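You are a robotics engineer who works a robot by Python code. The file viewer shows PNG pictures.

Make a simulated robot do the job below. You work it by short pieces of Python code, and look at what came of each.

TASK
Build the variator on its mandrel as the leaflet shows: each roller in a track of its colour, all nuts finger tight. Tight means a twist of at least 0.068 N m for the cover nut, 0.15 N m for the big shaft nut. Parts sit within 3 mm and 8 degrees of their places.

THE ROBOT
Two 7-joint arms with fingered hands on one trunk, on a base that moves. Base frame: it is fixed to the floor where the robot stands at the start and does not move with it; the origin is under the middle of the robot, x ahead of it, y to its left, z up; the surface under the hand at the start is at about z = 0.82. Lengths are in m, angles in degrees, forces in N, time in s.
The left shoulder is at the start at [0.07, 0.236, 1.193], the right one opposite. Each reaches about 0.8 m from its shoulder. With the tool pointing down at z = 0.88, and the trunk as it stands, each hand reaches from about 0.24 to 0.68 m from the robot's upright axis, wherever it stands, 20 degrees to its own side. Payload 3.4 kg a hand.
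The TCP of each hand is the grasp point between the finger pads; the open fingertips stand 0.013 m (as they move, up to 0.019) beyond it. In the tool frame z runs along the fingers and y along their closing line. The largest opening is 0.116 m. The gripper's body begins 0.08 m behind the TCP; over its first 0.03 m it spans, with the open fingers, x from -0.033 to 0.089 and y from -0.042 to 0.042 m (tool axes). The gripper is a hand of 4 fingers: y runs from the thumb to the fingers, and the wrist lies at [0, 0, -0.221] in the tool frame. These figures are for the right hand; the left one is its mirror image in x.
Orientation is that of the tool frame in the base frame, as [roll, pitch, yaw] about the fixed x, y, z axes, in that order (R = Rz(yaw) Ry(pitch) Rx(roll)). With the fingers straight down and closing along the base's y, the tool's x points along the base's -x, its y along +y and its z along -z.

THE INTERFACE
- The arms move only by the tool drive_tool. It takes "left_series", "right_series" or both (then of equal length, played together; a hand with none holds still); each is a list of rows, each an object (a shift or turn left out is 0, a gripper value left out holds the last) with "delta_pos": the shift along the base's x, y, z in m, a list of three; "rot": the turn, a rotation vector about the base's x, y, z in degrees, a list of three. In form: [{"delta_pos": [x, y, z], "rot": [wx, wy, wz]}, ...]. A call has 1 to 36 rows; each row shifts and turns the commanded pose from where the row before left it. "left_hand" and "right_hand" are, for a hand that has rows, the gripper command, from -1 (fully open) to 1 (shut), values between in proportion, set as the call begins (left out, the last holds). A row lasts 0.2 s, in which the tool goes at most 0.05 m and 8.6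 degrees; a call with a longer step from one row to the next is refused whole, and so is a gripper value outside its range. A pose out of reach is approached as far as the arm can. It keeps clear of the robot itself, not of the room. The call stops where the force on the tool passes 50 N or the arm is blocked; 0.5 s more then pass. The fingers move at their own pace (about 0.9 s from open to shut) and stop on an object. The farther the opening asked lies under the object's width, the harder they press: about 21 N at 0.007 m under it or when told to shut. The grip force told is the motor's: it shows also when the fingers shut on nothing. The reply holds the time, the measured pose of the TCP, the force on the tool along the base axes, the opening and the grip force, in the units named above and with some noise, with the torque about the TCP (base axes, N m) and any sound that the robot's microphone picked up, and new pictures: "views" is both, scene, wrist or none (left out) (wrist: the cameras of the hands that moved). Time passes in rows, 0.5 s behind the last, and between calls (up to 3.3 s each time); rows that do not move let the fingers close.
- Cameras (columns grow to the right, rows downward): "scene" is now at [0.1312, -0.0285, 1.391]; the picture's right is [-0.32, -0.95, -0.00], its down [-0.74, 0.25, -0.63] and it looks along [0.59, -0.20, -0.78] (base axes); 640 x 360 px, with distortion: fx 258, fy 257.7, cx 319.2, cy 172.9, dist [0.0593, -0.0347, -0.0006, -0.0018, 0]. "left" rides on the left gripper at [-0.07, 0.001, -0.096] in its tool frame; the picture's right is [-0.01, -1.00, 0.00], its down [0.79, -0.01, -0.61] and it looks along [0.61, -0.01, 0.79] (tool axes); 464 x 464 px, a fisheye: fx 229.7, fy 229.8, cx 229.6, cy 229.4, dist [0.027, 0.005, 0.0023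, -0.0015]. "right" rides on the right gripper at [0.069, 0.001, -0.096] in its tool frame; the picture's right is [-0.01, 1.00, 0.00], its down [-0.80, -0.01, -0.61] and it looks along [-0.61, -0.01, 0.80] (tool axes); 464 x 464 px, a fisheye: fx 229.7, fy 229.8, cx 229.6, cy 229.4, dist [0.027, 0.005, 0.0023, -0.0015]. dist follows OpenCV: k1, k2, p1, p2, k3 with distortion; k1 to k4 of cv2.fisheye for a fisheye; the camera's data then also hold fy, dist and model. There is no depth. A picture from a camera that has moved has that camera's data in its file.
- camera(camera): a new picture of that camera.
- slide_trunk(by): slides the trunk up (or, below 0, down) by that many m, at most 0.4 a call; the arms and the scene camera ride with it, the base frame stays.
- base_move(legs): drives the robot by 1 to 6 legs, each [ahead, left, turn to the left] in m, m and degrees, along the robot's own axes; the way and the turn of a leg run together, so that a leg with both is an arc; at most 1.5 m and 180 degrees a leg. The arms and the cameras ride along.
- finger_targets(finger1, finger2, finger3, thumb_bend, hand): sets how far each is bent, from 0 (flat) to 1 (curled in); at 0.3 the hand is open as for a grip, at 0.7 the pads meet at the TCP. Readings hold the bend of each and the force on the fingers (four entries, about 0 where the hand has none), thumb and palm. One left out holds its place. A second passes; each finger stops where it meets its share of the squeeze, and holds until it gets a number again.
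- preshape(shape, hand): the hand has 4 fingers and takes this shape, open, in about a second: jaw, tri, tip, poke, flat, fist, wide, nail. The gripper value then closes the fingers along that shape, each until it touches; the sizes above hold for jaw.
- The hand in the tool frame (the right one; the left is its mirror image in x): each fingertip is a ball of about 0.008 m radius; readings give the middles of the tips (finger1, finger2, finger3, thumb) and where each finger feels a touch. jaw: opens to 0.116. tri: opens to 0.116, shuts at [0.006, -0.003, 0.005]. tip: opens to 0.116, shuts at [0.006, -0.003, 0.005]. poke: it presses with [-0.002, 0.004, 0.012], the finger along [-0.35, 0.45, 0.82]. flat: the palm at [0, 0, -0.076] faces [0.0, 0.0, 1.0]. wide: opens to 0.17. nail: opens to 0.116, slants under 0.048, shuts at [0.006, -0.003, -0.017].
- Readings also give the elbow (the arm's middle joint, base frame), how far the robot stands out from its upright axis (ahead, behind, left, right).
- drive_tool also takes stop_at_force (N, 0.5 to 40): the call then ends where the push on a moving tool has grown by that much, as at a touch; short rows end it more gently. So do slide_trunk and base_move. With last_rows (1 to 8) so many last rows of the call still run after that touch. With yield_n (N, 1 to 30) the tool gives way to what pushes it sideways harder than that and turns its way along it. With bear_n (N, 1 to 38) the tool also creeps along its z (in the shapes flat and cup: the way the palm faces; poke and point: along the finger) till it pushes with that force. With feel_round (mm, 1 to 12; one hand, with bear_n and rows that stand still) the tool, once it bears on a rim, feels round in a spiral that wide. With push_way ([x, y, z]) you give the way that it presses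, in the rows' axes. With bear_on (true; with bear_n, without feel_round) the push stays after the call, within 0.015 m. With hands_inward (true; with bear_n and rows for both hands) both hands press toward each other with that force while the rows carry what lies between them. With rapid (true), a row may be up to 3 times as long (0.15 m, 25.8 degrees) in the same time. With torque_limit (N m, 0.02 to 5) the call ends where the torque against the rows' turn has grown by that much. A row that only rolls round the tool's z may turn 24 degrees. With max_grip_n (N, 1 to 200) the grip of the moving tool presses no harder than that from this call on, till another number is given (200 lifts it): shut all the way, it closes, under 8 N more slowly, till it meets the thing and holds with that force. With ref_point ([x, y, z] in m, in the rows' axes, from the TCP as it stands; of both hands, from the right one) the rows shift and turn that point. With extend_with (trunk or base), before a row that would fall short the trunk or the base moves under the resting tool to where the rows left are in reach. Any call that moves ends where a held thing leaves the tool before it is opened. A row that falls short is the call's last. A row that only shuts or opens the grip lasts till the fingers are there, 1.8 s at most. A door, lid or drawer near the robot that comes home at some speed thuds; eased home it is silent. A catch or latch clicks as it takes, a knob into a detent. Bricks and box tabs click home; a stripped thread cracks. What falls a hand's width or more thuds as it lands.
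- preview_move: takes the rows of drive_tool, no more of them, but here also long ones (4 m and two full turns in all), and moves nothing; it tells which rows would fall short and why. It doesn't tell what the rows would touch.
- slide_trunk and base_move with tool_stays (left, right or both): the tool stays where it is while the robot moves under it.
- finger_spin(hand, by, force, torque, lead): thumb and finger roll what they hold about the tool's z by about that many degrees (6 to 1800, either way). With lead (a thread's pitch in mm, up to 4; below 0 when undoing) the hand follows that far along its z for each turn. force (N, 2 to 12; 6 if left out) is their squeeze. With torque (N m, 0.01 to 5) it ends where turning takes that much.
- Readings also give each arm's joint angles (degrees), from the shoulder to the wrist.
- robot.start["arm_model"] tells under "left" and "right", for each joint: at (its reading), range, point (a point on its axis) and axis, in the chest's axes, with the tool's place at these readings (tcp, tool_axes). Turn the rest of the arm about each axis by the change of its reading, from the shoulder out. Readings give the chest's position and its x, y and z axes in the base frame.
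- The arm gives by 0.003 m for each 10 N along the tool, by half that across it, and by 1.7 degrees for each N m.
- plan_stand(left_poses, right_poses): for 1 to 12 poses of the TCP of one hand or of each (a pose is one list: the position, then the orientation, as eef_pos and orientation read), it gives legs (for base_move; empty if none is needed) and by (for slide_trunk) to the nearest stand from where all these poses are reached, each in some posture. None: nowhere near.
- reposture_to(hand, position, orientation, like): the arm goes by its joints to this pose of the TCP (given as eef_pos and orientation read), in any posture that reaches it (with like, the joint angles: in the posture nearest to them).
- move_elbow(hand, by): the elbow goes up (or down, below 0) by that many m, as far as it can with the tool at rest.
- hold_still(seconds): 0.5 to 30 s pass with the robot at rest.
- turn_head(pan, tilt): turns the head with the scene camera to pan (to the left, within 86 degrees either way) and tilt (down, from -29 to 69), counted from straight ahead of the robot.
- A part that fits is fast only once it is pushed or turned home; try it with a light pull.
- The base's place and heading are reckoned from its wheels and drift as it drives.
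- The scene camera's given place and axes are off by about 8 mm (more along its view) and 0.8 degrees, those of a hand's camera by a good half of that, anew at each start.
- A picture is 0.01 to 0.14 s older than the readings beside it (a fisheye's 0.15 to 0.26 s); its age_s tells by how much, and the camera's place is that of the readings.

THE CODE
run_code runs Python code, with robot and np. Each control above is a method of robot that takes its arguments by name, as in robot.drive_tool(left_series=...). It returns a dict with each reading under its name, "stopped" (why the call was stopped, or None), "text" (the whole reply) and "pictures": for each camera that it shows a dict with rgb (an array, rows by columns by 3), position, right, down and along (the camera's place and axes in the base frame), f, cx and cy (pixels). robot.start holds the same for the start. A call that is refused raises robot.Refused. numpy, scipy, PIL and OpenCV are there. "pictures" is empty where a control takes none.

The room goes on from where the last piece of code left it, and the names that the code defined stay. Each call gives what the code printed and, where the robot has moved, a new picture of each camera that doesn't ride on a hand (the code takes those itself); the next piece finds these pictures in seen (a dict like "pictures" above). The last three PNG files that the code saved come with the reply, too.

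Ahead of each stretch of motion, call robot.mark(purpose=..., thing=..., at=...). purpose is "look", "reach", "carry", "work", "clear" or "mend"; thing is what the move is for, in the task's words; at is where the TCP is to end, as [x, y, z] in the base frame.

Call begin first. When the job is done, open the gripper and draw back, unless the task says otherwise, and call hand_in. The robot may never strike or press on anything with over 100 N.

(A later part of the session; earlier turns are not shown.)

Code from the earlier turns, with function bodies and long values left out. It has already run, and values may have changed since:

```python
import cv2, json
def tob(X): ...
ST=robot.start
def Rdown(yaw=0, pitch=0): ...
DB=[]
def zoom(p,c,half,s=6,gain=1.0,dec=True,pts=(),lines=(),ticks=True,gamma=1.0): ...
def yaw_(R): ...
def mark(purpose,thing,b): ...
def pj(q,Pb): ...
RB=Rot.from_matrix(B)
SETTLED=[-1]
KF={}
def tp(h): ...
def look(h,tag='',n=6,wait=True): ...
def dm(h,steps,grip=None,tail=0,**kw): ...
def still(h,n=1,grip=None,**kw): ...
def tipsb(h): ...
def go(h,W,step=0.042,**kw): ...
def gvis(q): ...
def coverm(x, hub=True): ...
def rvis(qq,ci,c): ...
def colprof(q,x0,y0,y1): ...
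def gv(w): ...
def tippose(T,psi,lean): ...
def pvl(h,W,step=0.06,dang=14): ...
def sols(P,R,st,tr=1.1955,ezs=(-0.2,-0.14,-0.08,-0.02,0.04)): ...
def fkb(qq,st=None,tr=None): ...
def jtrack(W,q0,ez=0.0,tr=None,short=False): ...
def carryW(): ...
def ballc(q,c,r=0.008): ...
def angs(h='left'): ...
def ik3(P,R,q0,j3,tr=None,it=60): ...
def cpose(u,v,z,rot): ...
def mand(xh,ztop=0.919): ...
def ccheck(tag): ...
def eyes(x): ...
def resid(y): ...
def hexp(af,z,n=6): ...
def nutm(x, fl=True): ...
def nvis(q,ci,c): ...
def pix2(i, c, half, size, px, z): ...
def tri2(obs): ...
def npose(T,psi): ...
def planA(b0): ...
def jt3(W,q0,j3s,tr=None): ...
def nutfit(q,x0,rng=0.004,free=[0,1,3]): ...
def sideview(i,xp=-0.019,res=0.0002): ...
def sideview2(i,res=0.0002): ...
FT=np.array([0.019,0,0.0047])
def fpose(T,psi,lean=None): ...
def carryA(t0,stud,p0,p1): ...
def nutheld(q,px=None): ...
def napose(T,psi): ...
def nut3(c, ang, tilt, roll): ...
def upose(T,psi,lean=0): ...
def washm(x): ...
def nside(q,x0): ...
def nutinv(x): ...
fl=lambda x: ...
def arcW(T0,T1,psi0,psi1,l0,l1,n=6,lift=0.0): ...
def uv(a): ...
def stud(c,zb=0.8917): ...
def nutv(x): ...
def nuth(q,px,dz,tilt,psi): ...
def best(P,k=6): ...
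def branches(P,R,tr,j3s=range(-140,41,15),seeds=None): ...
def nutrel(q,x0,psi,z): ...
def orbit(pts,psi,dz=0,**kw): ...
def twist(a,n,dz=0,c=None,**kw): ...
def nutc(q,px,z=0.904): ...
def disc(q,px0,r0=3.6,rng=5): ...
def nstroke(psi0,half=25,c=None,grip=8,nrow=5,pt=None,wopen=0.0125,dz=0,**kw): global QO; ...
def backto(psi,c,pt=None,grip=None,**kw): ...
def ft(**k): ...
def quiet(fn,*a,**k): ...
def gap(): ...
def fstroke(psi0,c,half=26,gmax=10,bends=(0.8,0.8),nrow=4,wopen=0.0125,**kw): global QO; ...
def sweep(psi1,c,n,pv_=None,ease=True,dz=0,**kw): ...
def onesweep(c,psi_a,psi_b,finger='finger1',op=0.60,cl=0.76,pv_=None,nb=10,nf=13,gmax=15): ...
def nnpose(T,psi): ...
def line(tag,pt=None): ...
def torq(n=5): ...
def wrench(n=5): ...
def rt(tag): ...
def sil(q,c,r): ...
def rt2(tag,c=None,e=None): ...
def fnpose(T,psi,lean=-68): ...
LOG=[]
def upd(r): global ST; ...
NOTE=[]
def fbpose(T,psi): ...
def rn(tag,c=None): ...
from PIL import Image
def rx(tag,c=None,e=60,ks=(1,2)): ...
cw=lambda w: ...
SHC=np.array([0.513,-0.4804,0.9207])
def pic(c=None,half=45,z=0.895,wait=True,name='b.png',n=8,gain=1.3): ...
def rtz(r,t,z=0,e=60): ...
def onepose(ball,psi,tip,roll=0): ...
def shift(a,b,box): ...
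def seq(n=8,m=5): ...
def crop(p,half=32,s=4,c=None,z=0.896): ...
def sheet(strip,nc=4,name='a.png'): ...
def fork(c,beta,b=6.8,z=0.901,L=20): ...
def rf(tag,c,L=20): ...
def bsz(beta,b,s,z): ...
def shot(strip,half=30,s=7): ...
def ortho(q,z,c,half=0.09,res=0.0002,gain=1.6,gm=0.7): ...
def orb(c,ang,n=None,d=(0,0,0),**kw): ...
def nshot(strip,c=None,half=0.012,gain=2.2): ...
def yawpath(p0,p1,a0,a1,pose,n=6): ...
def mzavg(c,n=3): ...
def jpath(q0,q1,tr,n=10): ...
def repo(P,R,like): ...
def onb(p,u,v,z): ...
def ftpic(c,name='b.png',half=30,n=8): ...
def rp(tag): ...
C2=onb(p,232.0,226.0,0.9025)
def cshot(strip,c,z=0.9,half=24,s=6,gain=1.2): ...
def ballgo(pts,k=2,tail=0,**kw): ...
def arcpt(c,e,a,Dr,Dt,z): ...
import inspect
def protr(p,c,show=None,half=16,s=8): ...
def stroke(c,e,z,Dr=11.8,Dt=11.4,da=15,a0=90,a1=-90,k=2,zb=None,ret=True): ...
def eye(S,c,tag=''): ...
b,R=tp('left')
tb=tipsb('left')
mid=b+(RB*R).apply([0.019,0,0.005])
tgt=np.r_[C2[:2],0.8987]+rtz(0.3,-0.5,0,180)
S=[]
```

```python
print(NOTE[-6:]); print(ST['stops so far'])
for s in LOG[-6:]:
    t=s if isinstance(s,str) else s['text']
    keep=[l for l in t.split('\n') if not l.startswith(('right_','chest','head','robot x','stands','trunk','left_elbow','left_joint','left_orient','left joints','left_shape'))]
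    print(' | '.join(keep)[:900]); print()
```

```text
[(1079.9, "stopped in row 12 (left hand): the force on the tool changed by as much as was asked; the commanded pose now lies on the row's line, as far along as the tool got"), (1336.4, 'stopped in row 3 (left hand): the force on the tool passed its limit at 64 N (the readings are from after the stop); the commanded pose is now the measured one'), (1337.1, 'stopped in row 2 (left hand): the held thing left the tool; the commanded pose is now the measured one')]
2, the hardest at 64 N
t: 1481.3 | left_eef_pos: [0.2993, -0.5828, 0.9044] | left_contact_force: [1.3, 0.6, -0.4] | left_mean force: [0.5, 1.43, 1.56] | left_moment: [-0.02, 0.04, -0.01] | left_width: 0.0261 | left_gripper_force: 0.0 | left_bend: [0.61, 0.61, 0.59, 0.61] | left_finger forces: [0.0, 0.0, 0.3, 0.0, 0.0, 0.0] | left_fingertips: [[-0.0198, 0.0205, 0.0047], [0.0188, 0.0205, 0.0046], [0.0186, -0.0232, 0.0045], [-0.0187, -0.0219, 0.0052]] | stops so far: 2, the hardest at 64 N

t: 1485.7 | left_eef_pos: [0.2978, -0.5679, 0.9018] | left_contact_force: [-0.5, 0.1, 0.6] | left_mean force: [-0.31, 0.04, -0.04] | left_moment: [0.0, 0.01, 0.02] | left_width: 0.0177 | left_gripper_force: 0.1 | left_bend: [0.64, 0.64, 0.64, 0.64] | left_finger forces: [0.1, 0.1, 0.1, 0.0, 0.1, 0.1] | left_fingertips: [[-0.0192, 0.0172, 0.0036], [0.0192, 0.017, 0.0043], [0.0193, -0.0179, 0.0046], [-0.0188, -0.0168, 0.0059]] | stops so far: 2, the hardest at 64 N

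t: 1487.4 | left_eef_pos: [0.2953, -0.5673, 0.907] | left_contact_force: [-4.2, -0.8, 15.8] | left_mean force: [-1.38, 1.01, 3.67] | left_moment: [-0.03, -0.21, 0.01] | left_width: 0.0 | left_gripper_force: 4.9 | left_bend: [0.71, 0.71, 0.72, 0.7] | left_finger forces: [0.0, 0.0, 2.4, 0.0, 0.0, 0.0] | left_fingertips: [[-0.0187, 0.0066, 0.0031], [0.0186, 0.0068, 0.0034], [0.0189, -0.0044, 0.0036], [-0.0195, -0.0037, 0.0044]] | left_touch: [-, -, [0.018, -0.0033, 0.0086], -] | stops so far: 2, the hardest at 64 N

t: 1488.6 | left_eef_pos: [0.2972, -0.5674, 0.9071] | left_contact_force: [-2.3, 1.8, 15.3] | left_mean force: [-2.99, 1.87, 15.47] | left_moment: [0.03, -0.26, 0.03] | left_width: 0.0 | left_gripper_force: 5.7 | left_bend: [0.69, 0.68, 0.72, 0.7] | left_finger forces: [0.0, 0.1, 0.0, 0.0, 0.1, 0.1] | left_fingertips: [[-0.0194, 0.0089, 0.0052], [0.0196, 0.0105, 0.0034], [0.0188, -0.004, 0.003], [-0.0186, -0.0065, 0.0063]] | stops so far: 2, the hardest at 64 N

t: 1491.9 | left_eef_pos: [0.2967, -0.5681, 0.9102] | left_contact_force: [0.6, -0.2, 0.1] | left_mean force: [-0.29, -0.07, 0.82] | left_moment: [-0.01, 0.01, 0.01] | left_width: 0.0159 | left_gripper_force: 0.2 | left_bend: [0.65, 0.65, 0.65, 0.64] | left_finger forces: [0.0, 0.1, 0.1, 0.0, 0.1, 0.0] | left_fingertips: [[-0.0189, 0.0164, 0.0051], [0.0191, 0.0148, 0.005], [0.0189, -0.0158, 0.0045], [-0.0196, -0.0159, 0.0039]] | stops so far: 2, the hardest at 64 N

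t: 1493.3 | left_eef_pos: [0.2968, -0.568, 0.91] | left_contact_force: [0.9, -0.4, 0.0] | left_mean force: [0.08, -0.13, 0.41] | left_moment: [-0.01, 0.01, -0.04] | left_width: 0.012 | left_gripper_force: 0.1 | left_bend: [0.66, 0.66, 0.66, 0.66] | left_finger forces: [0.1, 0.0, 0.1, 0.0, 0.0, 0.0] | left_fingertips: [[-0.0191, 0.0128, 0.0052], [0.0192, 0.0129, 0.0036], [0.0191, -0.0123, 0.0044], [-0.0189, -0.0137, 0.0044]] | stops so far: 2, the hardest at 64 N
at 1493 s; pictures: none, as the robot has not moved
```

```python
S=[]
for i in (309,311,313,319,321,325,331,335,336,337,339,341,342,343,344,345,346,347,348,349,350,353,354,360):
    d=DB[i]
    if d['cam']!='left': continue
    s=d['st']; im=zoom(d,(226,181),22,5,gain=1.3,gamma=0.8,ticks=False).copy(); cv2.putText(im,'%d t%.0f F%.0f'%(i,s['t'],np.linalg.norm(s['left_contact_force'])),(2,12),0,0.45,(255,255,0),1); S.append(im)
    print(i,d.get('tag'),s['left_finger forces'],s['left_contact_force'],s['left_eef_pos'][2])
sheet(S,6)
```

```text
309 centred nutA [0.1, 0.0, 0.1, 0.0, 0.6, 0.0] [0.6, 0.7, -0.4] 0.9073
311 pinched on stud [2.5, 0.0, 0.1, 0.1, 3.9, 0.0] [-1.1, 0.3, 0.8] 0.907
313 pinched 8N [6.5, 0.0, 0.0, 0.0, 6.6, 0.1] [-0.1, 0.6, -0.6] 0.9062
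319 ref [7.0, 0.0, 0.1, 0.0, 8.1, 0.0] [-0.2, 1.1, 0.7] 0.9067
321 stroke deep [5.2, 0.1, 0.0, 0.0, 5.0, 0.0] [0.0, -0.2, 1.1] 0.9032
325 stroke [8.2, 0.0, 0.0, 0.1, 8.3, 0.0] [1.3, 1.0, -0.2] 0.9031
331 half [10.3, 0.0, 0.1, 0.1, 16.8, 0.0] [-2.8, 5.6, 0.8] 0.9035
335 one finger 2 [0.0, 0.1, 0.1, 0.0, 0.1, 0.0] [0.8, 1.3, -0.2] 0.9043
336 swept back [0.1, 0.0, 0.0, 0.1, 0.0, 0.1] [0.5, 0.1, -1.5] 0.904
337 one finger on [1.5, 0.0, 0.1, 0.0, 0.1, 0.1] [-2.1, 0.4, 0.5] 0.9035
339 one finger on [3.3, 0.0, 0.0, 0.0, 0.0, 0.1] [0.1, 3.1, -0.3] 0.9045
341 sweep end [2.5, 0.0, 0.0, 0.1, 0.0, 0.0] [2.5, -1.8, -0.5] 0.9033
342 sweep end [3.3, 0.1, 0.1, 0.0, 0.0, 0.0] [2.1, -3.2, -0.3] 0.9016
343 sweep end [4.4, 0.0, 0.1, 0.1, 0.1, 0.0] [4.8, -3.2, -1.0] 0.9026
344 sweep end [5.8, 0.0, 0.0, 0.0, 0.0, 0.0] [2.4, -1.4, 3.7] 0.9043
345 sweep end [4.4, 0.0, 0.0, 0.2, 0.0, 0.1] [1.9, -1.4, 1.8] 0.9024
346 sweep end [6.8, 0.0, 0.1, 0.1, 0.1, 0.0] [2.9, -1.7, 4.6] 0.902
347 finger back [0.0, 0.1, 0.0, 0.0, 0.0, 0.0] [0.2, -0.2, -0.1] 0.8997
349 seat open [0.1, 0.0, 0.1, 0.0, 0.0, 0.0] [0.7, -0.3, -0.2] 0.8988
350 seat shut [0.0, 0.0, 0.0, 0.0, 0.1, 0.0] [0.5, 4.7, 43.0] 0.9046
353 after sink [0.1, 0.0, 0.0, 0.1, 0.0, 0.0] [0.1, 0.1, 0.9] 0.905
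354 nail over nutA [0.0, 0.0, 0.1, 0.0, 0.0, 0.0] [-0.6, -0.1, 1.3] 0.9169
360 nutA [0.0, 0.1, 0.0, 0.1, 0.0, 0.1] [0.4, -0.8, -0.4] 0.8857
at 1493 s; pictures: a.png
```

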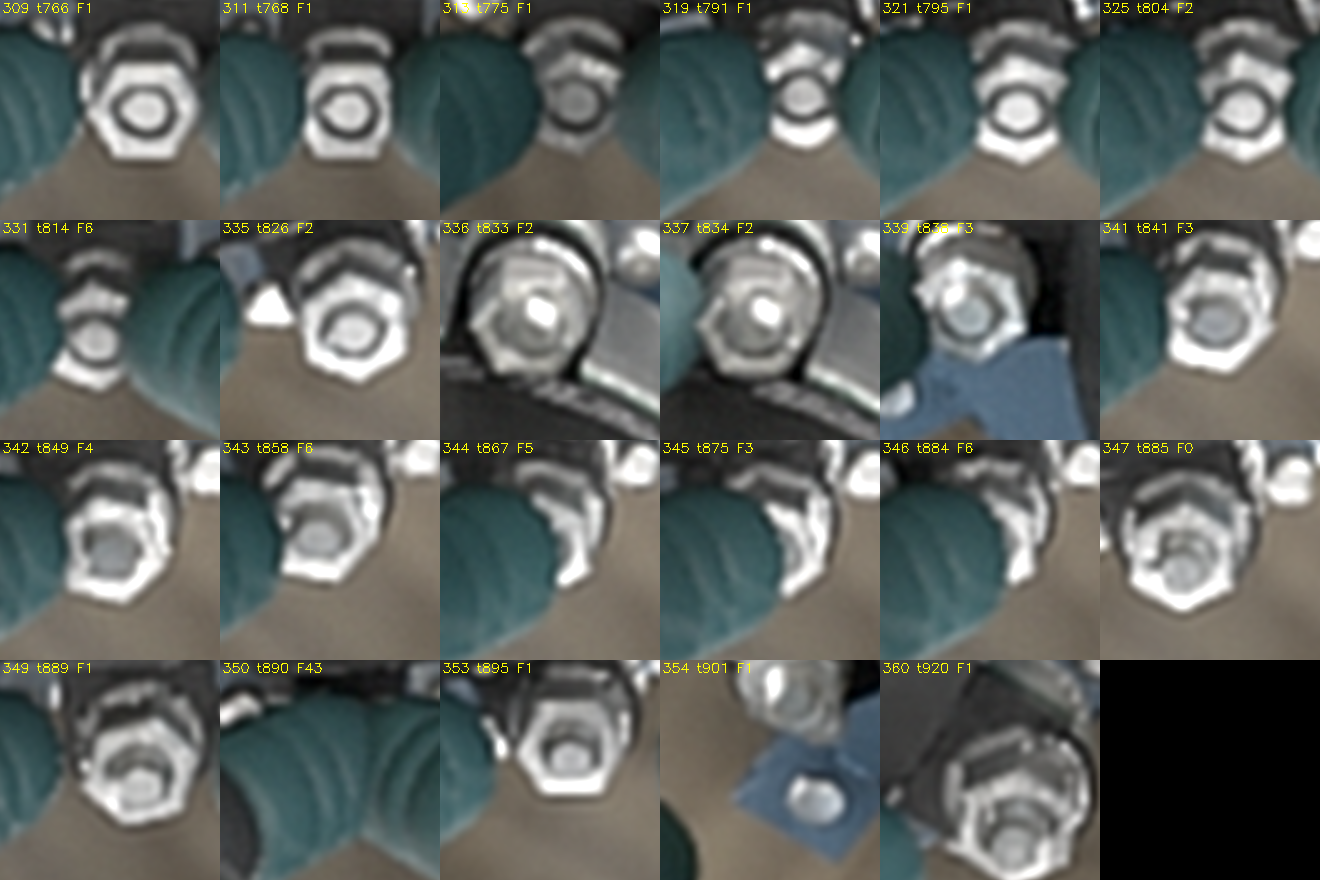

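```python
def ballpos(k=2):
    return tipsb('left')[k]
mark('work','cover nut',tp('left')[0]+rtz(0,28,-7,180))
b3=ballpos(); print(b3)
tgt=arcpt(C2,180,90,17,17,0.8985)
quiet(dm,'left',[([0,0,0.006],0,1),(np.r_[(tgt-b3)[:2],0]*1.05,0,2),(np.r_[-(tgt-b3)[:2]*0.05,tgt[2]-b3[2]-0.006],0,2)],tail=2); KF.clear(); rx('at',C2,180,(2,))
for k in range(6):
    quiet(dm,'left',[(rtz(0,-1.5,0,180),0,1)],tail=3); KF.clear(); F=rx('in%d'%k,C2,180,(2,)); print('    tcp',np.round(tp('left')[0],4),'y3',ST['left_fingertips'][2])
    if np.linalg.norm(F)>8: break
S=[]; eye(S,C2); sheet(S,1)
```

```text
[ 0.4461 -0.4695  0.9065]
at t1494.8 yaw -174 F(2.4 -9.8 31.0) Mz -0.057 ff [0.0, 0.0, 0.0, 0.0] g 0.1 f3(4.2 -2.7 0.9046) 
in0 t1496.3 yaw -174 F(3.2 -8.8 30.2) Mz -0.019 ff [0.1, 0.0, 0.2, 0.0] g 0.0 f3(5.0 -2.2 0.9039) 
    tcp [ 0.4277 -0.5045  0.9078] y3 [0.0186, -0.0231, 0.0048]
at 1496 s; pictures: scene, a.png
```

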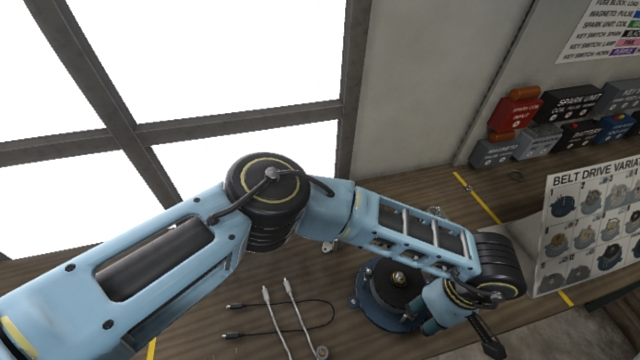

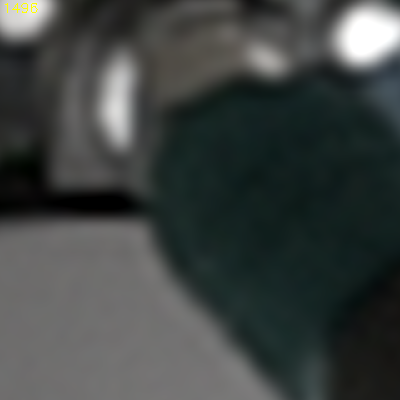

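```python
SETTLED[0]=ST['t']; pA=look('left',n=4); bA=tp('left')[0].copy()
mark('mend','cover nut',tp('left')[0]+[0,0,0.012])
quiet(dm,'left',[([0,0,0.016],0,2)],tail=3); KF.clear(); rx('up',C2,180,(2,)); print(np.round(tp('left')[0],4))
SETTLED[0]=ST['t']; pB=look('left',n=4)
def marks(p):
    P=[np.r_[C2[:2],z] for z in (0.9023,0.8897)]+[np.r_[C2[:2],0.880]+rtz(0,s*12.5,0,180) for s in (-1,1)]+[np.r_[SHC[:2],0.8948]+0.056*uv(a) for a in range(140,221,10)]
    return [pj(p,x)[0] for x in P]
Image.fromarray(np.hstack([zoom(p,pj(p,np.r_[C2[:2],0.895])[0],60,6,gain=1.5,gamma=0.7,pts=marks(p)) for p in (pA,pB)])).save('a.png')
```

```text
up t1497.4 yaw -174 F(4.6 -7.2 6.7) Mz -0.036 ff [0.2, 0.0, 0.1, 0.0] g 0.1 f3(2.7 -2.6 0.9063) 
[ 0.4303 -0.5082  0.9134]
at 1497 s; pictures: scene, a.png
```

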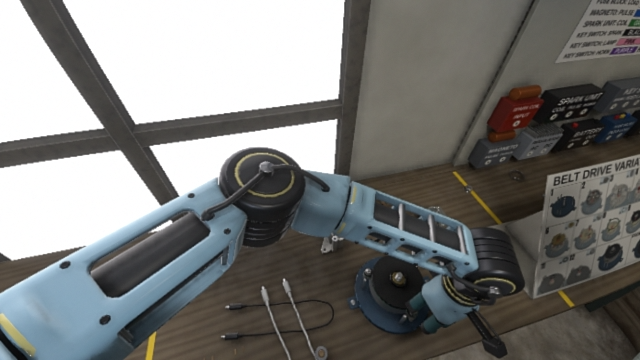

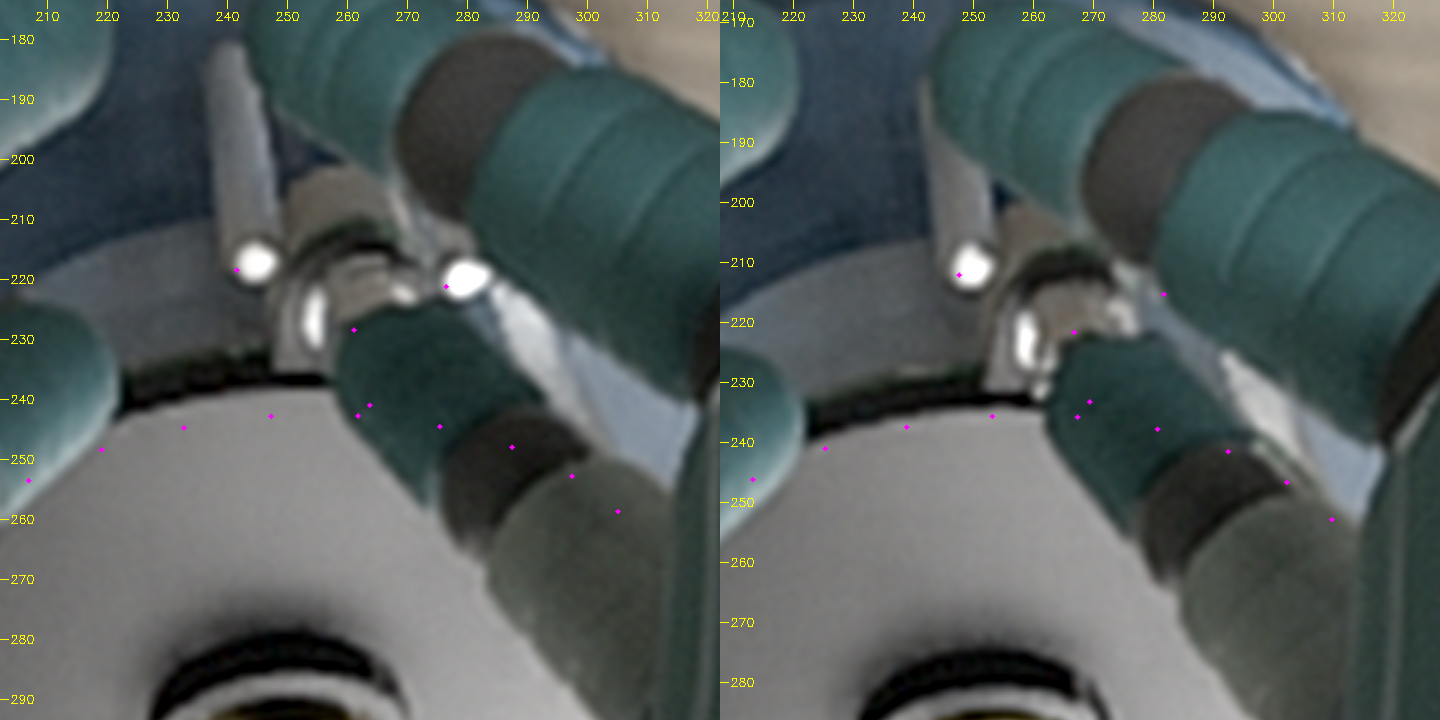

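```python
for k in range(6):
    r=robot.camera(camera='left'); print(r['t'],r['left_contact_force'],r['left_finger forces'],r['left_fingertips'][2],r.get('left_touch'),r['left_eef_pos'])
upd(robot.hold_still(seconds=0.5)); KF.clear(); rx('hold',C2,180,(2,))
quiet(dm,'left',[(rtz(0,-8,4,180),0,1),(rtz(0,0,6,180),0,1)],tail=3); KF.clear(); rx('up',C2,180,(2,)); print(np.round(tp('left')[0],4))
SETTLED[0]=ST['t']; pC=look('left',n=4)
Image.fromarray(np.hstack([zoom(p,pj(p,np.r_[C2[:2],0.895])[0],60,6,gain=1.5,gamma=0.7,pts=marks(p)) for p in (pB,pC)])).save('a.png')
```

```text
Traceback (most recent call last):
  File "code636", line 2, in <module>
    r=robot.camera(camera='left'); print(r['t'],r['left_contact_force'],r['left_finger forces'],r['left_fingertips'][2],r.get('left_touch'),r['left_eef_pos'])
                                         ~^^^^^
KeyError: 't'
at 1497 s; pictures: none, as the robot has not moved
```

```python
upd(robot.hold_still(seconds=0.5)); KF.clear(); rx('hold',C2,180,(2,)); print(ST['left_contact_force'],ST['left_fingertips'][2])
quiet(dm,'left',[(rtz(0,-8,4,180),0,1),(rtz(0,0,6,180),0,1)],tail=3); KF.clear(); rx('up',C2,180,(2,)); print(np.round(tp('left')[0],4))
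SETTLED[0]=ST['t']; pC=look('left',n=4)
Image.fromarray(np.hstack([zoom(p,pj(p,np.r_[C2[:2],0.895])[0],60,6,gain=1.5,gamma=0.7,pts=marks(p)) for p in (pB,pC)])).save('a.png')
```

```text
hold t1497.9 yaw -175 F(4.3 -6.8 5.0) Mz 0.015 ff [0.0, 0.0, 0.0, 0.0] g 0.1 f3(2.3 -2.8 0.9062) 
[-1.5, 6.0, 4.2] [0.0186, -0.0273, 0.0074]
up t1499.0 yaw -175 F(0.2 -0.0 0.2) Mz 0.006 ff [0.1, 0.1, 0.1, 0.0] g 0.1 f3(0.4 5.3 0.9166) 
[ 0.4317 -0.5018  0.922 ]
at 1499 s; pictures: scene, a.png
```

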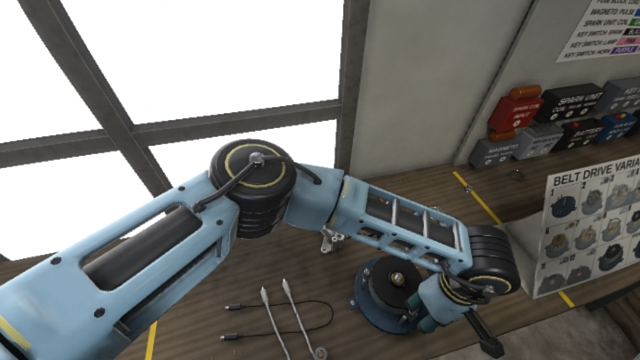

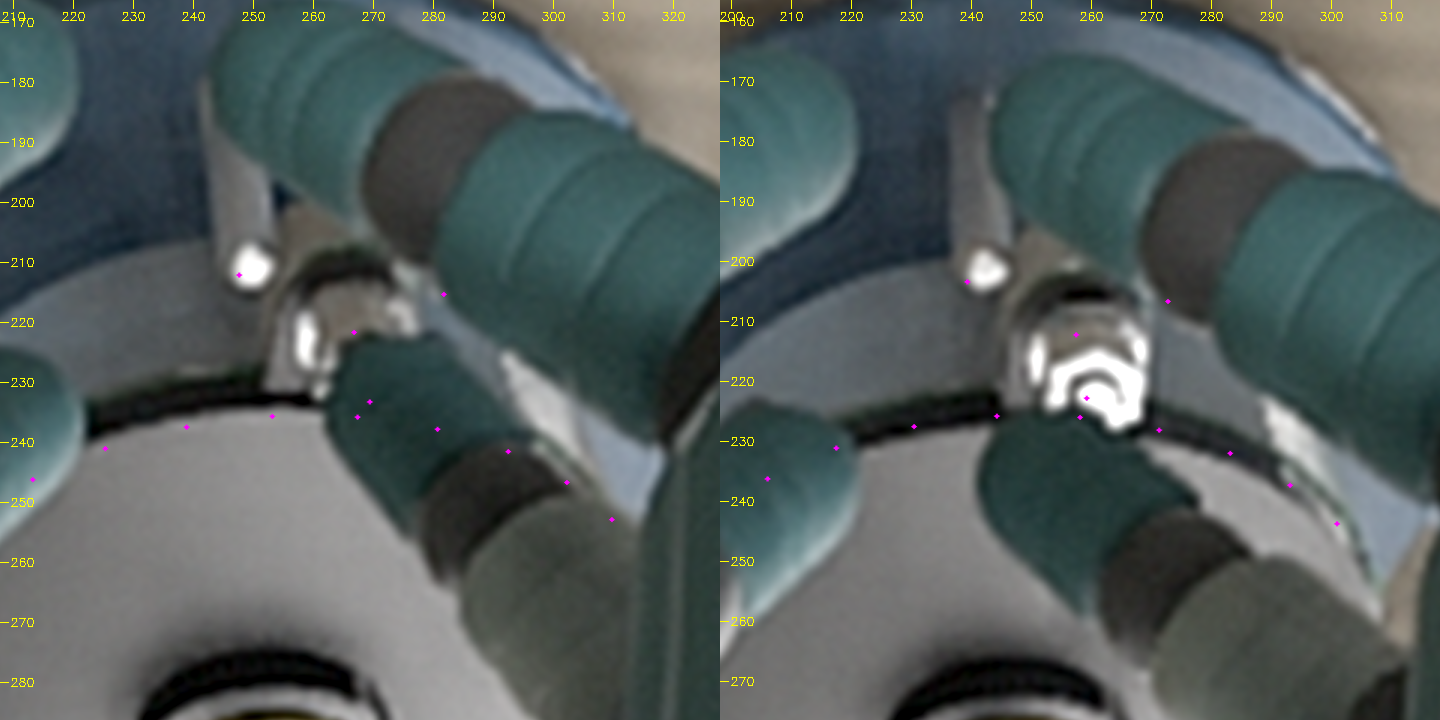

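```python
mark('work','cover nut',tp('left')[0]+rtz(0,8,-18,180))
b,R=tp('left'); b3=tipsb('left')[2]; print(b3,ST['left_fingertips'][2])
tgt=arcpt(C2,180,88,18,18,0.8995)
quiet(dm,'left',[(np.r_[(tgt-b3)[:2],0],0,2),([0,0,(tgt-b3)[2]*0.5],0,1),([0,0,(tgt-b3)[2]*0.5],0,2)],tail=3); KF.clear(); rx('at',C2,180,(2,)); print(np.round(tp('left')[0],4))
for k in range(7):
    quiet(dm,'left',[(rtz(0,-2.5,0,180),0,1)],tail=3); KF.clear(); F=rx('in%d'%k,C2,180,(2,)); print('    tcp',np.round(tp('left')[0],4),'y3',ST['left_fingertips'][2])
    if np.linalg.norm(F)>6: break
S=[]; eye(S,C2); sheet(S,1)
```

```text
[ 0.4485 -0.4871  0.9166] [0.0181, -0.0132, 0.0053]
at t1500.7 yaw -175 F(-0.1 -0.1 -0.2) Mz 0.032 ff [0.0, 0.0, 0.1, 0.1] g 0.0 f3(-0.1 17.9 0.8991) 
[ 0.4322 -0.5145  0.9045]
in0 t1501.6 yaw -175 F(-0.3 -0.1 -0.4) Mz -0.001 ff [0.0, 0.0, 0.1, 0.1] g 0.1 f3(-0.7 15.9 0.9003) 
    tcp [ 0.4323 -0.5122  0.9044] y3 [0.0186, -0.013, 0.0041]
in1 t1502.8 yaw -175 F(-0.0 0.9 0.7) Mz 0.046 ff [0.0, 0.0, 1.5, 0.1] g 0.1 f3(-0.9 14.7 0.9007)@[-0.6 -10.7 -1.7] 
    tcp [ 0.4319 -0.5104  0.9041] y3 [0.0191, -0.0123, 0.0034]
in2 t1503.8 yaw -175 F(0.6 2.1 1.1) Mz -0.000 ff [0.0, 0.0, 2.5, 0.1] g 0.1 f3(-1.0 12.6 0.9007)@[-0.3 -9.6 -1.0] 
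    tcp [ 0.432  -0.5083  0.9042] y3 [0.0191, -0.0123, 0.0034]
in3 t1505.3 yaw -175 F(0.7 5.3 2.2) Mz -0.028 ff [0.0, 0.0, 6.5, 0.0] g 0.0 f3(-0.7 13.3 0.8998)@[0.5 -10.3 -0.5] 
    tcp [ 0.4319 -0.5069  0.9039] y3 [0.0187, -0.0103, 0.004]
in4 t1506.8 yaw -175 F(-1.0 9.5 4.3) Mz -0.019 ff [0.1, 0.0, 11.3, 0.0] g 0.0 f3(-1.5 13.0 0.8998)@[0.6 -9.2 -1.0] 
    tcp [ 0.4326 -0.5066  0.9038] y3 [0.0187, -0.0103, 0.004]
at 1507 s; pictures: scene, a.png
```

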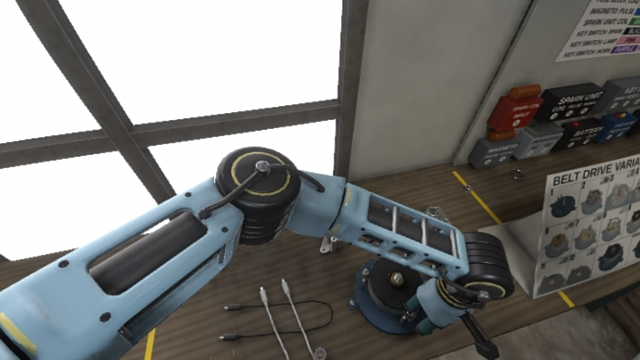

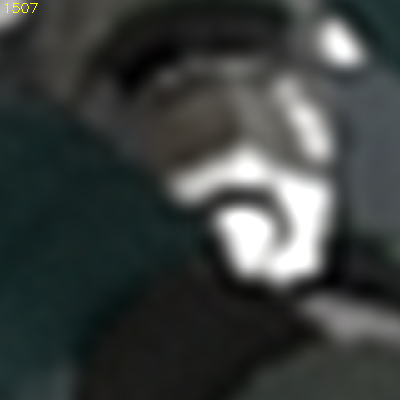

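```python
pr=robot.camera(camera='right')['pictures']['right']; pl=robot.camera(camera='left')['pictures']['left']
def up(p): 
    a=(255*(np.clip(p['rgb']/255.*1.3,0,1))**0.7).astype(np.uint8); return cv2.resize(a,None,fx=2,fy=2,interpolation=cv2.INTER_CUBIC)
Image.fromarray(up(pr)).save('a.png'); Image.fromarray(up(pl)).save('b.png')
# tip place against bend from the stored readings
D={}
for d in DB:
    s=d.get('st',{})
    for h in ('left','right'):
        if h+'_bend' in s and s.get(h+'_shape')=='fingers':
            for k in range(4):
                if s[h+'_finger forces'][[0,1,2,4][k]]<0.5:
                    t=s[h+'_fingertips'][k]; D.setdefault(round(s[h+'_bend'][k],2),[]).append((t[1]*(1 if k<2 else -1),t[2]))
for b in sorted(D): print(b,np.round(np.mean(D[b],0)*1e3,1),len(D[b]))
```

```text
0.0 [ 92.  -11.2] 880
0.04 [89.8 -8.8] 1
0.09 [84.  -4.8] 10
0.1 [84.4 -6. ] 1
0.12 [82.5 -3.9] 537
0.14 [83.8 -4.2] 10
0.16 [78.9 -2.9] 1
0.17 [72.4  2.1] 7
0.18 [77.1 -2.1] 1
0.19 [75.9 -2.9] 1
0.21 [71.2  2.8] 2
0.22 [71.2  2.8] 1
0.23 [71.8  2.2] 9
0.24 [72.9  1.3] 11
0.27 [68.7 -0.3] 3
0.28 [67.7  4.1] 25
0.29 [67.1  4.1] 3
0.32 [63.4  3.2] 2
0.33 [61.1  3.5] 5
0.35 [58.9  4.1] 8
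0.36 [57.1  5. ] 2
0.38 [54.1  5.5] 3
0.39 [53.2  4.6] 1
0.4 [49.7  7.1] 1
0.42 [48.3  6.1] 1
0.46 [42.6  5. ] 2
0.47 [41.2  5.6] 2
0.48 [39.9  3.4] 1
0.5 [37.   4.9] 4
0.51 [35.   4.2] 4
0.52 [34.1  5.5] 9
0.53 [32.9  4.8] 12
0.54 [29.8  5.3] 1
0.55 [29.5  5.1] 13
0.56 [28.3  4.3] 553
0.58 [25.8  3.3] 5
0.59 [23.3  6.5] 4
0.6 [22.4  5.9] 3
0.61 [20.8  5. ] 24
0.62 [19.5  4.7] 25
0.63 [18.  5.] 21
0.65 [15.3  4.7] 7
0.66 [14.   3.7] 12
0.67 [13.1  3. ] 1
0.83 [-11.1 -12.8] 3
0.85 [-13.  -14.7] 537
0.87 [-18.1 -16.6] 3
1.0 [-20.6 -40.3] 15
at 1507 s; pictures: a.png, b.png
```

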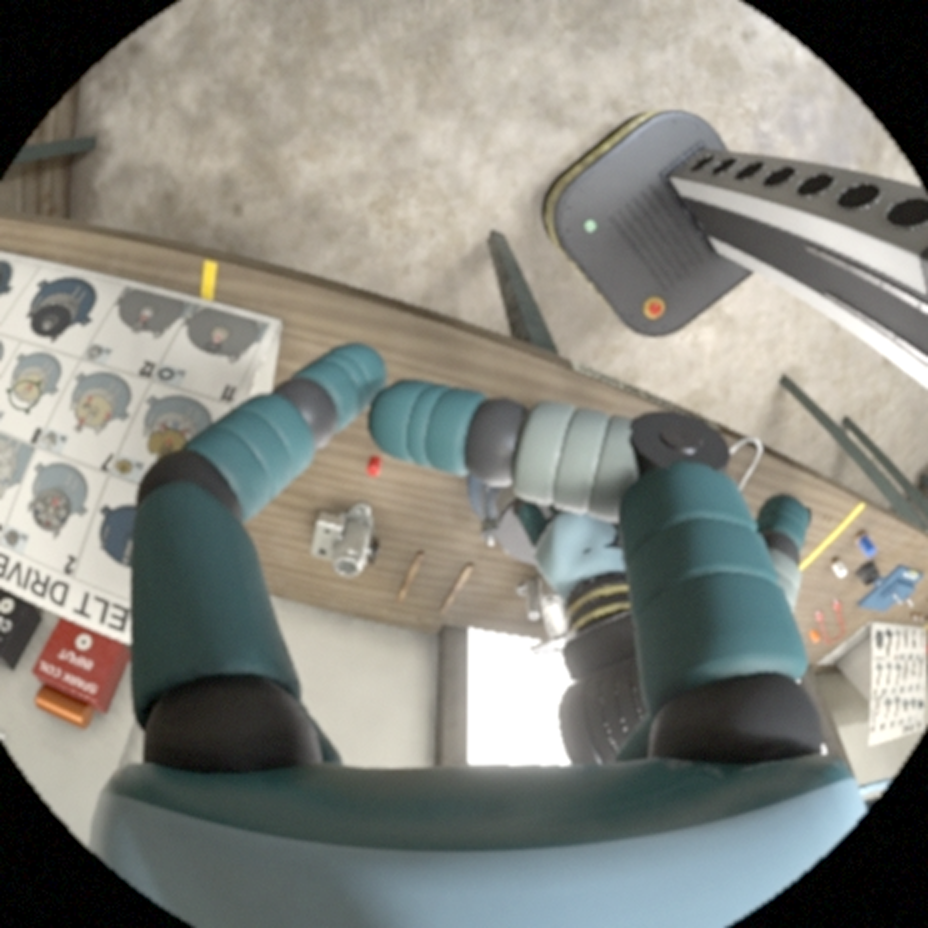

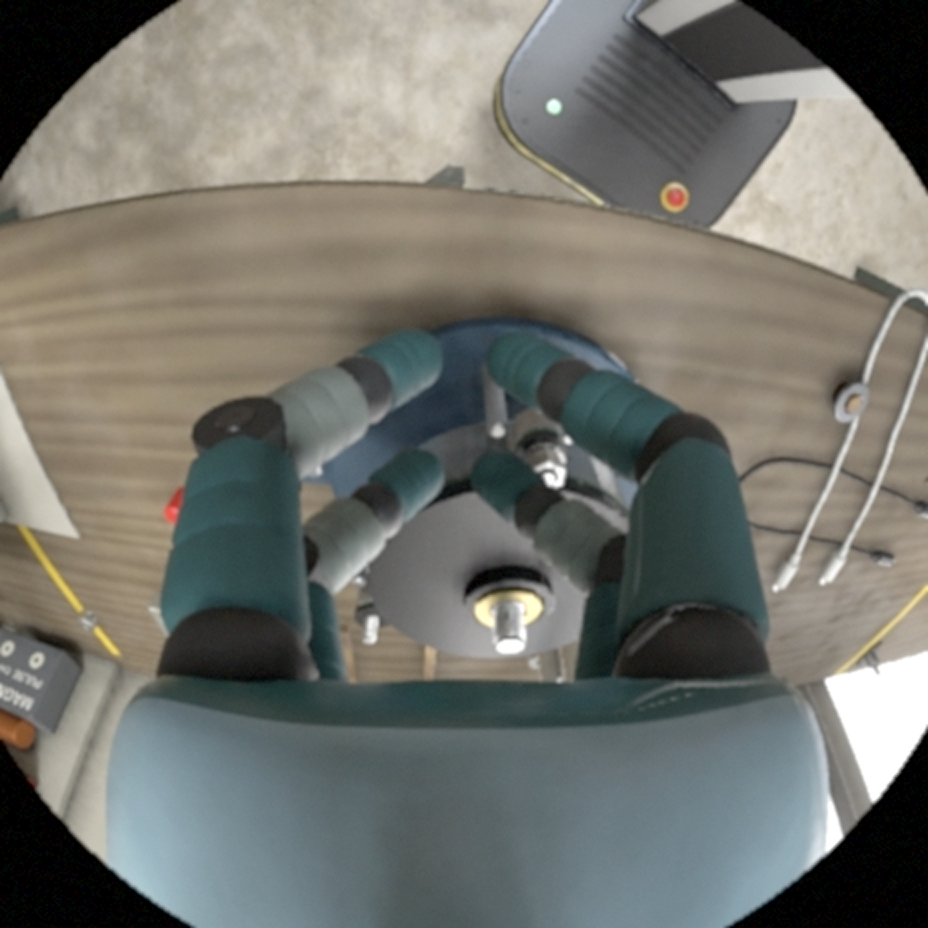

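```python
def toolpt(u,v,x,h):
    s=1 if h=='right' else -1
    o=np.array([0.069 if s>0 else -0.07,0.001,-0.096]); al=np.array([-0.61*s,-0.01,0.795]); al/=np.linalg.norm(al); ri=np.array([-0.01,1.0*s,0]); ri-=al*(ri@al); ri/=np.linalg.norm(ri); dn=np.cross(al,ri)
    a=np.array([(u-229.6)/229.7,(v-229.4)/229.8]); td=np.linalg.norm(a); th=td
    for _ in range(8): th=td/(1+0.027*th**2+0.005*th**4+0.0023*th**6-0.0015*th**8)
    d=al*np.cos(th)+np.sin(th)*(ri*a[0]+dn*a[1])/td; k=(x-o[0])/d[0]; return (o+k*d)*1e3,k
for nm,(u,v) in dict(ball=(408,421),dip=(494,442),mid=(575,459),pip=(672,470),thumbball=(357,372),tdip=(308,412),tpip=(190,495)).items():
    P,k=toolpt(u/2-0.25,v/2-0.25,0.019,'right'); print('R',nm,np.round(P,1),'mm/px2 %.3f'%(k/460*1e3))
for nm,(u,v,x) in dict(b=(414,358,-0.019),dip=(364,385,-0.019),pip=(240,445,-0.019),tb=(517,360,-0.019),tdip=(567,391,-0.019),tpip=(682,458,-0.019),f2=(420,473,0.019),f2dip=(378,507,0.019),f3=(497,474,0.019),f3dip=(539,513,0.019)).items():
    P,k=toolpt(u/2-0.25,v/2-0.25,x,'left'); print('L',nm,np.round(P,1),'mm/px2 %.3f'%(k/460*1e3))
print(ST['left_fingertips'])
Image.fromarray(cv2.resize(up(pr)[330:560,330:760],None,fx=2.5,fy=2.5,interpolation=cv2.INTER_CUBIC)).save('a.png')
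```

```text
R ball [ 19.  -10.3 -18. ] mm/px2 0.203
R dip [ 19.    6.6 -25.6] mm/px2 0.188
R mid [ 19.   21.1 -31. ] mm/px2 0.184
R pip [ 19.   39.2 -34.6] mm/px2 0.191
R thumbball [ 19.  -25.4   5. ] mm/px2 0.252
R tdip [ 19.  -32.9 -13.5] mm/px2 0.222
R tpip [ 19.  -49.  -40.9] mm/px2 0.195
L b [-19.   12.   13.8] mm/px2 0.264
L dip [-19.   22.7  -1. ] mm/px2 0.239
L pip [-19.   44.8 -25.3] mm/px2 0.212
L tb [-19.  -15.   13.3] mm/px2 0.265
L tdip [-19.  -25.1  -2.9] mm/px2 0.238
L tpip [-19.  -44.2 -28.5] mm/px2 0.208
L f2 [19.  11.7 12.9] mm/px2 0.307
L f2dip [19.  22.7 -2.4] mm/px2 0.285
L f3 [ 19.  -11.9  12.7] mm/px2 0.307
L f3dip [ 19.  -22.6  -4.4] mm/px2 0.282
[[-0.0191, 0.0128, 0.0052], [0.0192, 0.0129, 0.0036], [0.0187, -0.0103, 0.004], [-0.0189, -0.0137, 0.0044]]
at 1507 s; pictures: a.png
```

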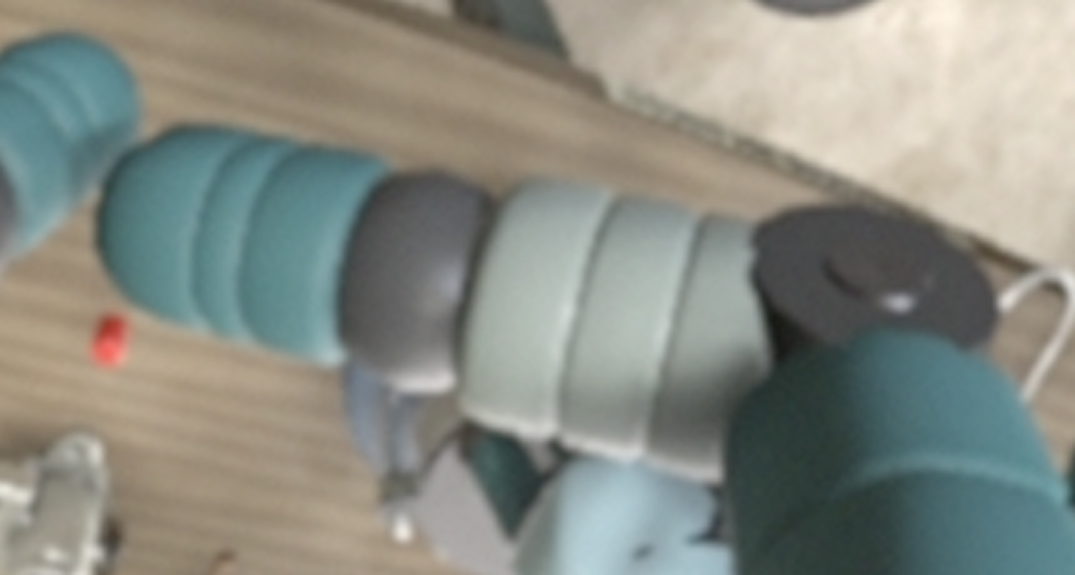

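```python
mark('reach','cover nut',np.r_[C2[:2],0.885]+rtz(42,0,0,180))
b,R=tp('left'); tgt=np.r_[C2[:2],0.900]+rtz(43,8,0,180)
quiet(dm,'left',[(rtz(4,9,1,180),0,1),(rtz(18,-6,0,180),0,1),(tgt-b-rtz(22,6,1,180),0,1)],tail=0); KF.clear()
r=ft(finger3=0.92,finger2=0.1); print(np.round(tp('left')[0],4), ST['left_bend'])
SETTLED[0]=ST['t']; p=look('left',n=4); b,R=tp('left')
Image.fromarray(zoom(p,(250,255),110,4,gain=1.4,gamma=0.7,pts=[pj(p,t)[0] for t in tipsb('left')])).save('a.png')
```

```text
ft t=1509.5 ff [0.1, 0.1, 0.1, 0.0, 0.0, 0.0] tips [[-0.0191, 0.0128, 0.0052], [0.0179, 0.0564, 0.005], [0.0188, 0.014, -0.0129], [-0.0189, -0.0137, 0.0044]] 
  >> stops so far: 2, the hardest at 64 N
[ 0.4081 -0.4818  0.9006] [0.66, 0.37, 0.84, 0.66]
at 1509 s; pictures: scene, a.png
```

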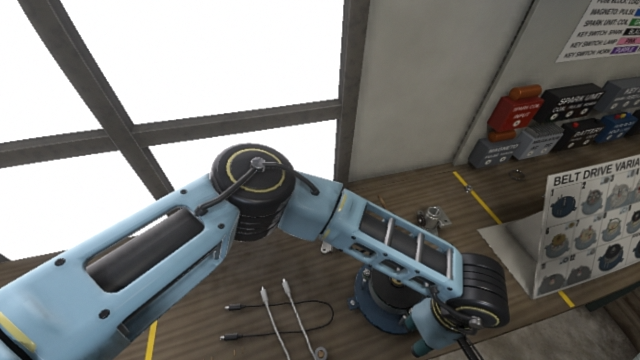

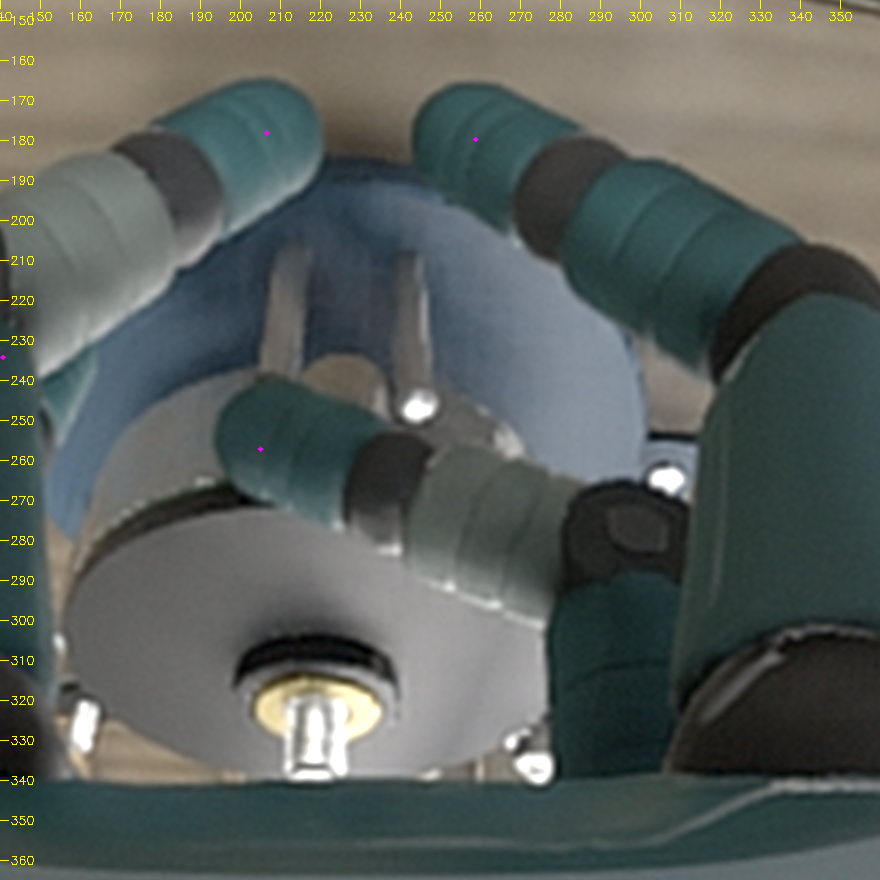

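```python
r=ft(finger3=0.92,finger2=0.1); print(ST['left_bend'])
SETTLED[0]=ST['t']; p=look('left',n=4); b,R=tp('left')
Image.fromarray(zoom(p,(250,275),70,6,gain=1.4,gamma=0.7,pts=[pj(p,t)[0] for t in tipsb('left')])).save('a.png')
```

```text
ft t=1511.0 ff [0.0, 0.1, 0.0, 0.0, 0.0, 0.0] tips [[-0.0191, 0.0128, 0.0052], [0.019, 0.0783, -0.0032], [0.0187, 0.019, -0.0269], [-0.0189, -0.0137, 0.0044]] 
  >> stops so far: 2, the hardest at 64 N
[0.66, 0.16, 0.92, 0.66]
at 1511 s; pictures: scene, a.png
```

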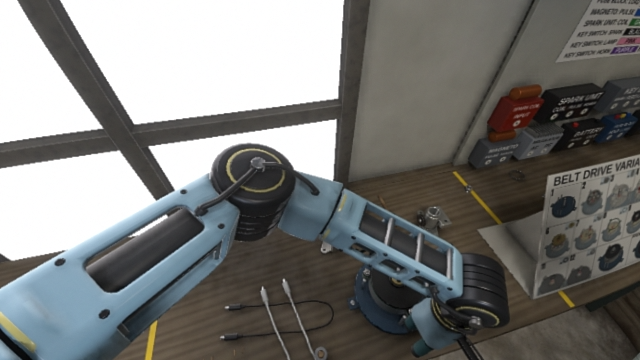

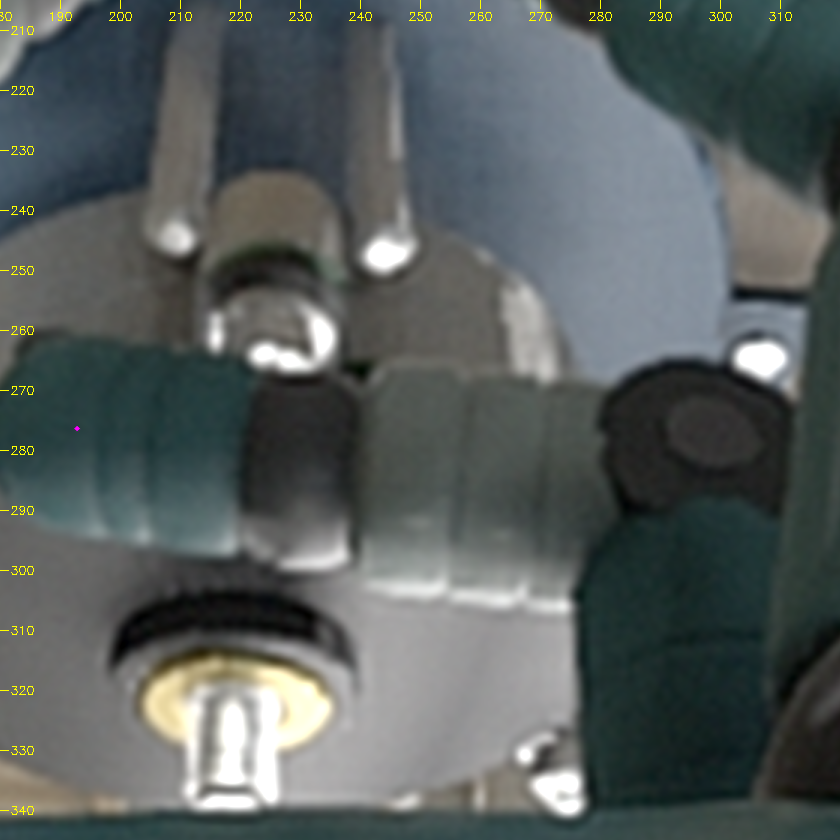

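```python
r=ft(finger3=0.945)
def bartcp(c,e,D,t,z,zt=0.0325): return np.r_[c[:2],z-zt]+rtz(D+19,t,0,e)
def rb(tag,c,e):
    r_,t_=uv(e),uv(e+90); F=tob(ST['left_mean force'] if 'left_mean force' in ST else ST['left_contact_force']); M=tob(ST['left_moment']); b,R=tp('left'); Q=RB*R
    Mz=M[2]-np.cross(np.r_[c[:2]-b[:2],0],F)[2]; tc=ST.get('left_touch') or [None]*4; ff=ST['left_finger forces']; d=b-np.r_[c[:2],0]
    s=''
    for k in range(4):
        if tc[k] is not None: w=d+Q.apply(tc[k]); s+=' f%d tool[%.1f %.1f %.1f] at(%.1f %.1f %.4f)'%(k+1,*(np.array(tc[k])*1e3),w@r_*1e3,w@t_*1e3,w[2])
    print(tag,'t%.1f yaw %.0f'%(ST['t'],yaw_(R)),'tcp(%.1f %.1f %.4f)'%(d@r_*1e3,d@t_*1e3,d[2]),'F(%.1f %.1f %.1f) Mz %.3f'%(F@r_,F@t_,F[2],Mz),'ff',[ff[0],ff[1],ff[2],ff[4]],s,ST['stopped'] or ''); return np.array([F@r_,F@t_,F[2],Mz])
W=[(bartcp(C2,180,20,20,0.905),Rdown(-180)),(bartcp(C2,180,17,22,0.9005),Rdown(-180))]
mark('reach','cover nut',W[-1][0])
quiet(go,'left',W,step=0.012,tail=2); KF.clear(); rb('at',C2,180); print(ST['left_fingertips'][2],ST['left_joint angles'])
for k in range(5):
    quiet(dm,'left',[(rtz(-1.3,0,0,180),0,1)],tail=2); KF.clear(); F=rb('in',C2,180)
    if F[0]>3: break
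S=[]; eye(S,C2); sheet(S,1)
```

```text
ft t=1511.9 ff [0.0, 0.1, 0.0, 0.1, 0.1, 0.0] tips [[-0.0191, 0.0128, 0.0052], [0.0188, 0.0827, -0.0047], [0.019, 0.0197, -0.0308], [-0.0189, -0.0137, 0.0044]] 
  >> stops so far: 2, the hardest at 64 N
at t1513.5 yaw 180 tcp(39.2 21.7 0.8677) F(-0.2 0.0 -0.5) Mz 0.033 ff [0.0, 0.0, 0.1, 0.1]  
[0.019, 0.0197, -0.0308] [78.1, -20.9, -112.6, 71.1, -94.9, 69.4, -150.0]
in t1514.1 yaw 180 tcp(38.2 22.8 0.8679) F(-0.1 0.1 0.0) Mz 0.017 ff [0.1, 0.0, 0.0, 0.0]  
in t1515.1 yaw 180 tcp(35.2 22.6 0.8674) F(0.1 0.1 0.0) Mz -0.028 ff [0.0, 0.0, 0.1, 0.0]  
in t1515.7 yaw 180 tcp(33.8 20.7 0.8676) F(-0.4 0.0 -0.1) Mz -0.001 ff [0.1, 0.1, 0.0, 0.0]  
in t1516.4 yaw 180 tcp(33.7 21.7 0.8669) F(0.3 0.6 0.5) Mz -0.006 ff [0.0, 0.1, 0.0, 0.1]  
in t1517.1 yaw 180 tcp(33.1 22.0 0.8672) F(0.4 0.3 -0.2) Mz 0.022 ff [0.0, 0.0, 0.3, 0.0]
at 1517 s; pictures: scene, a.png
```

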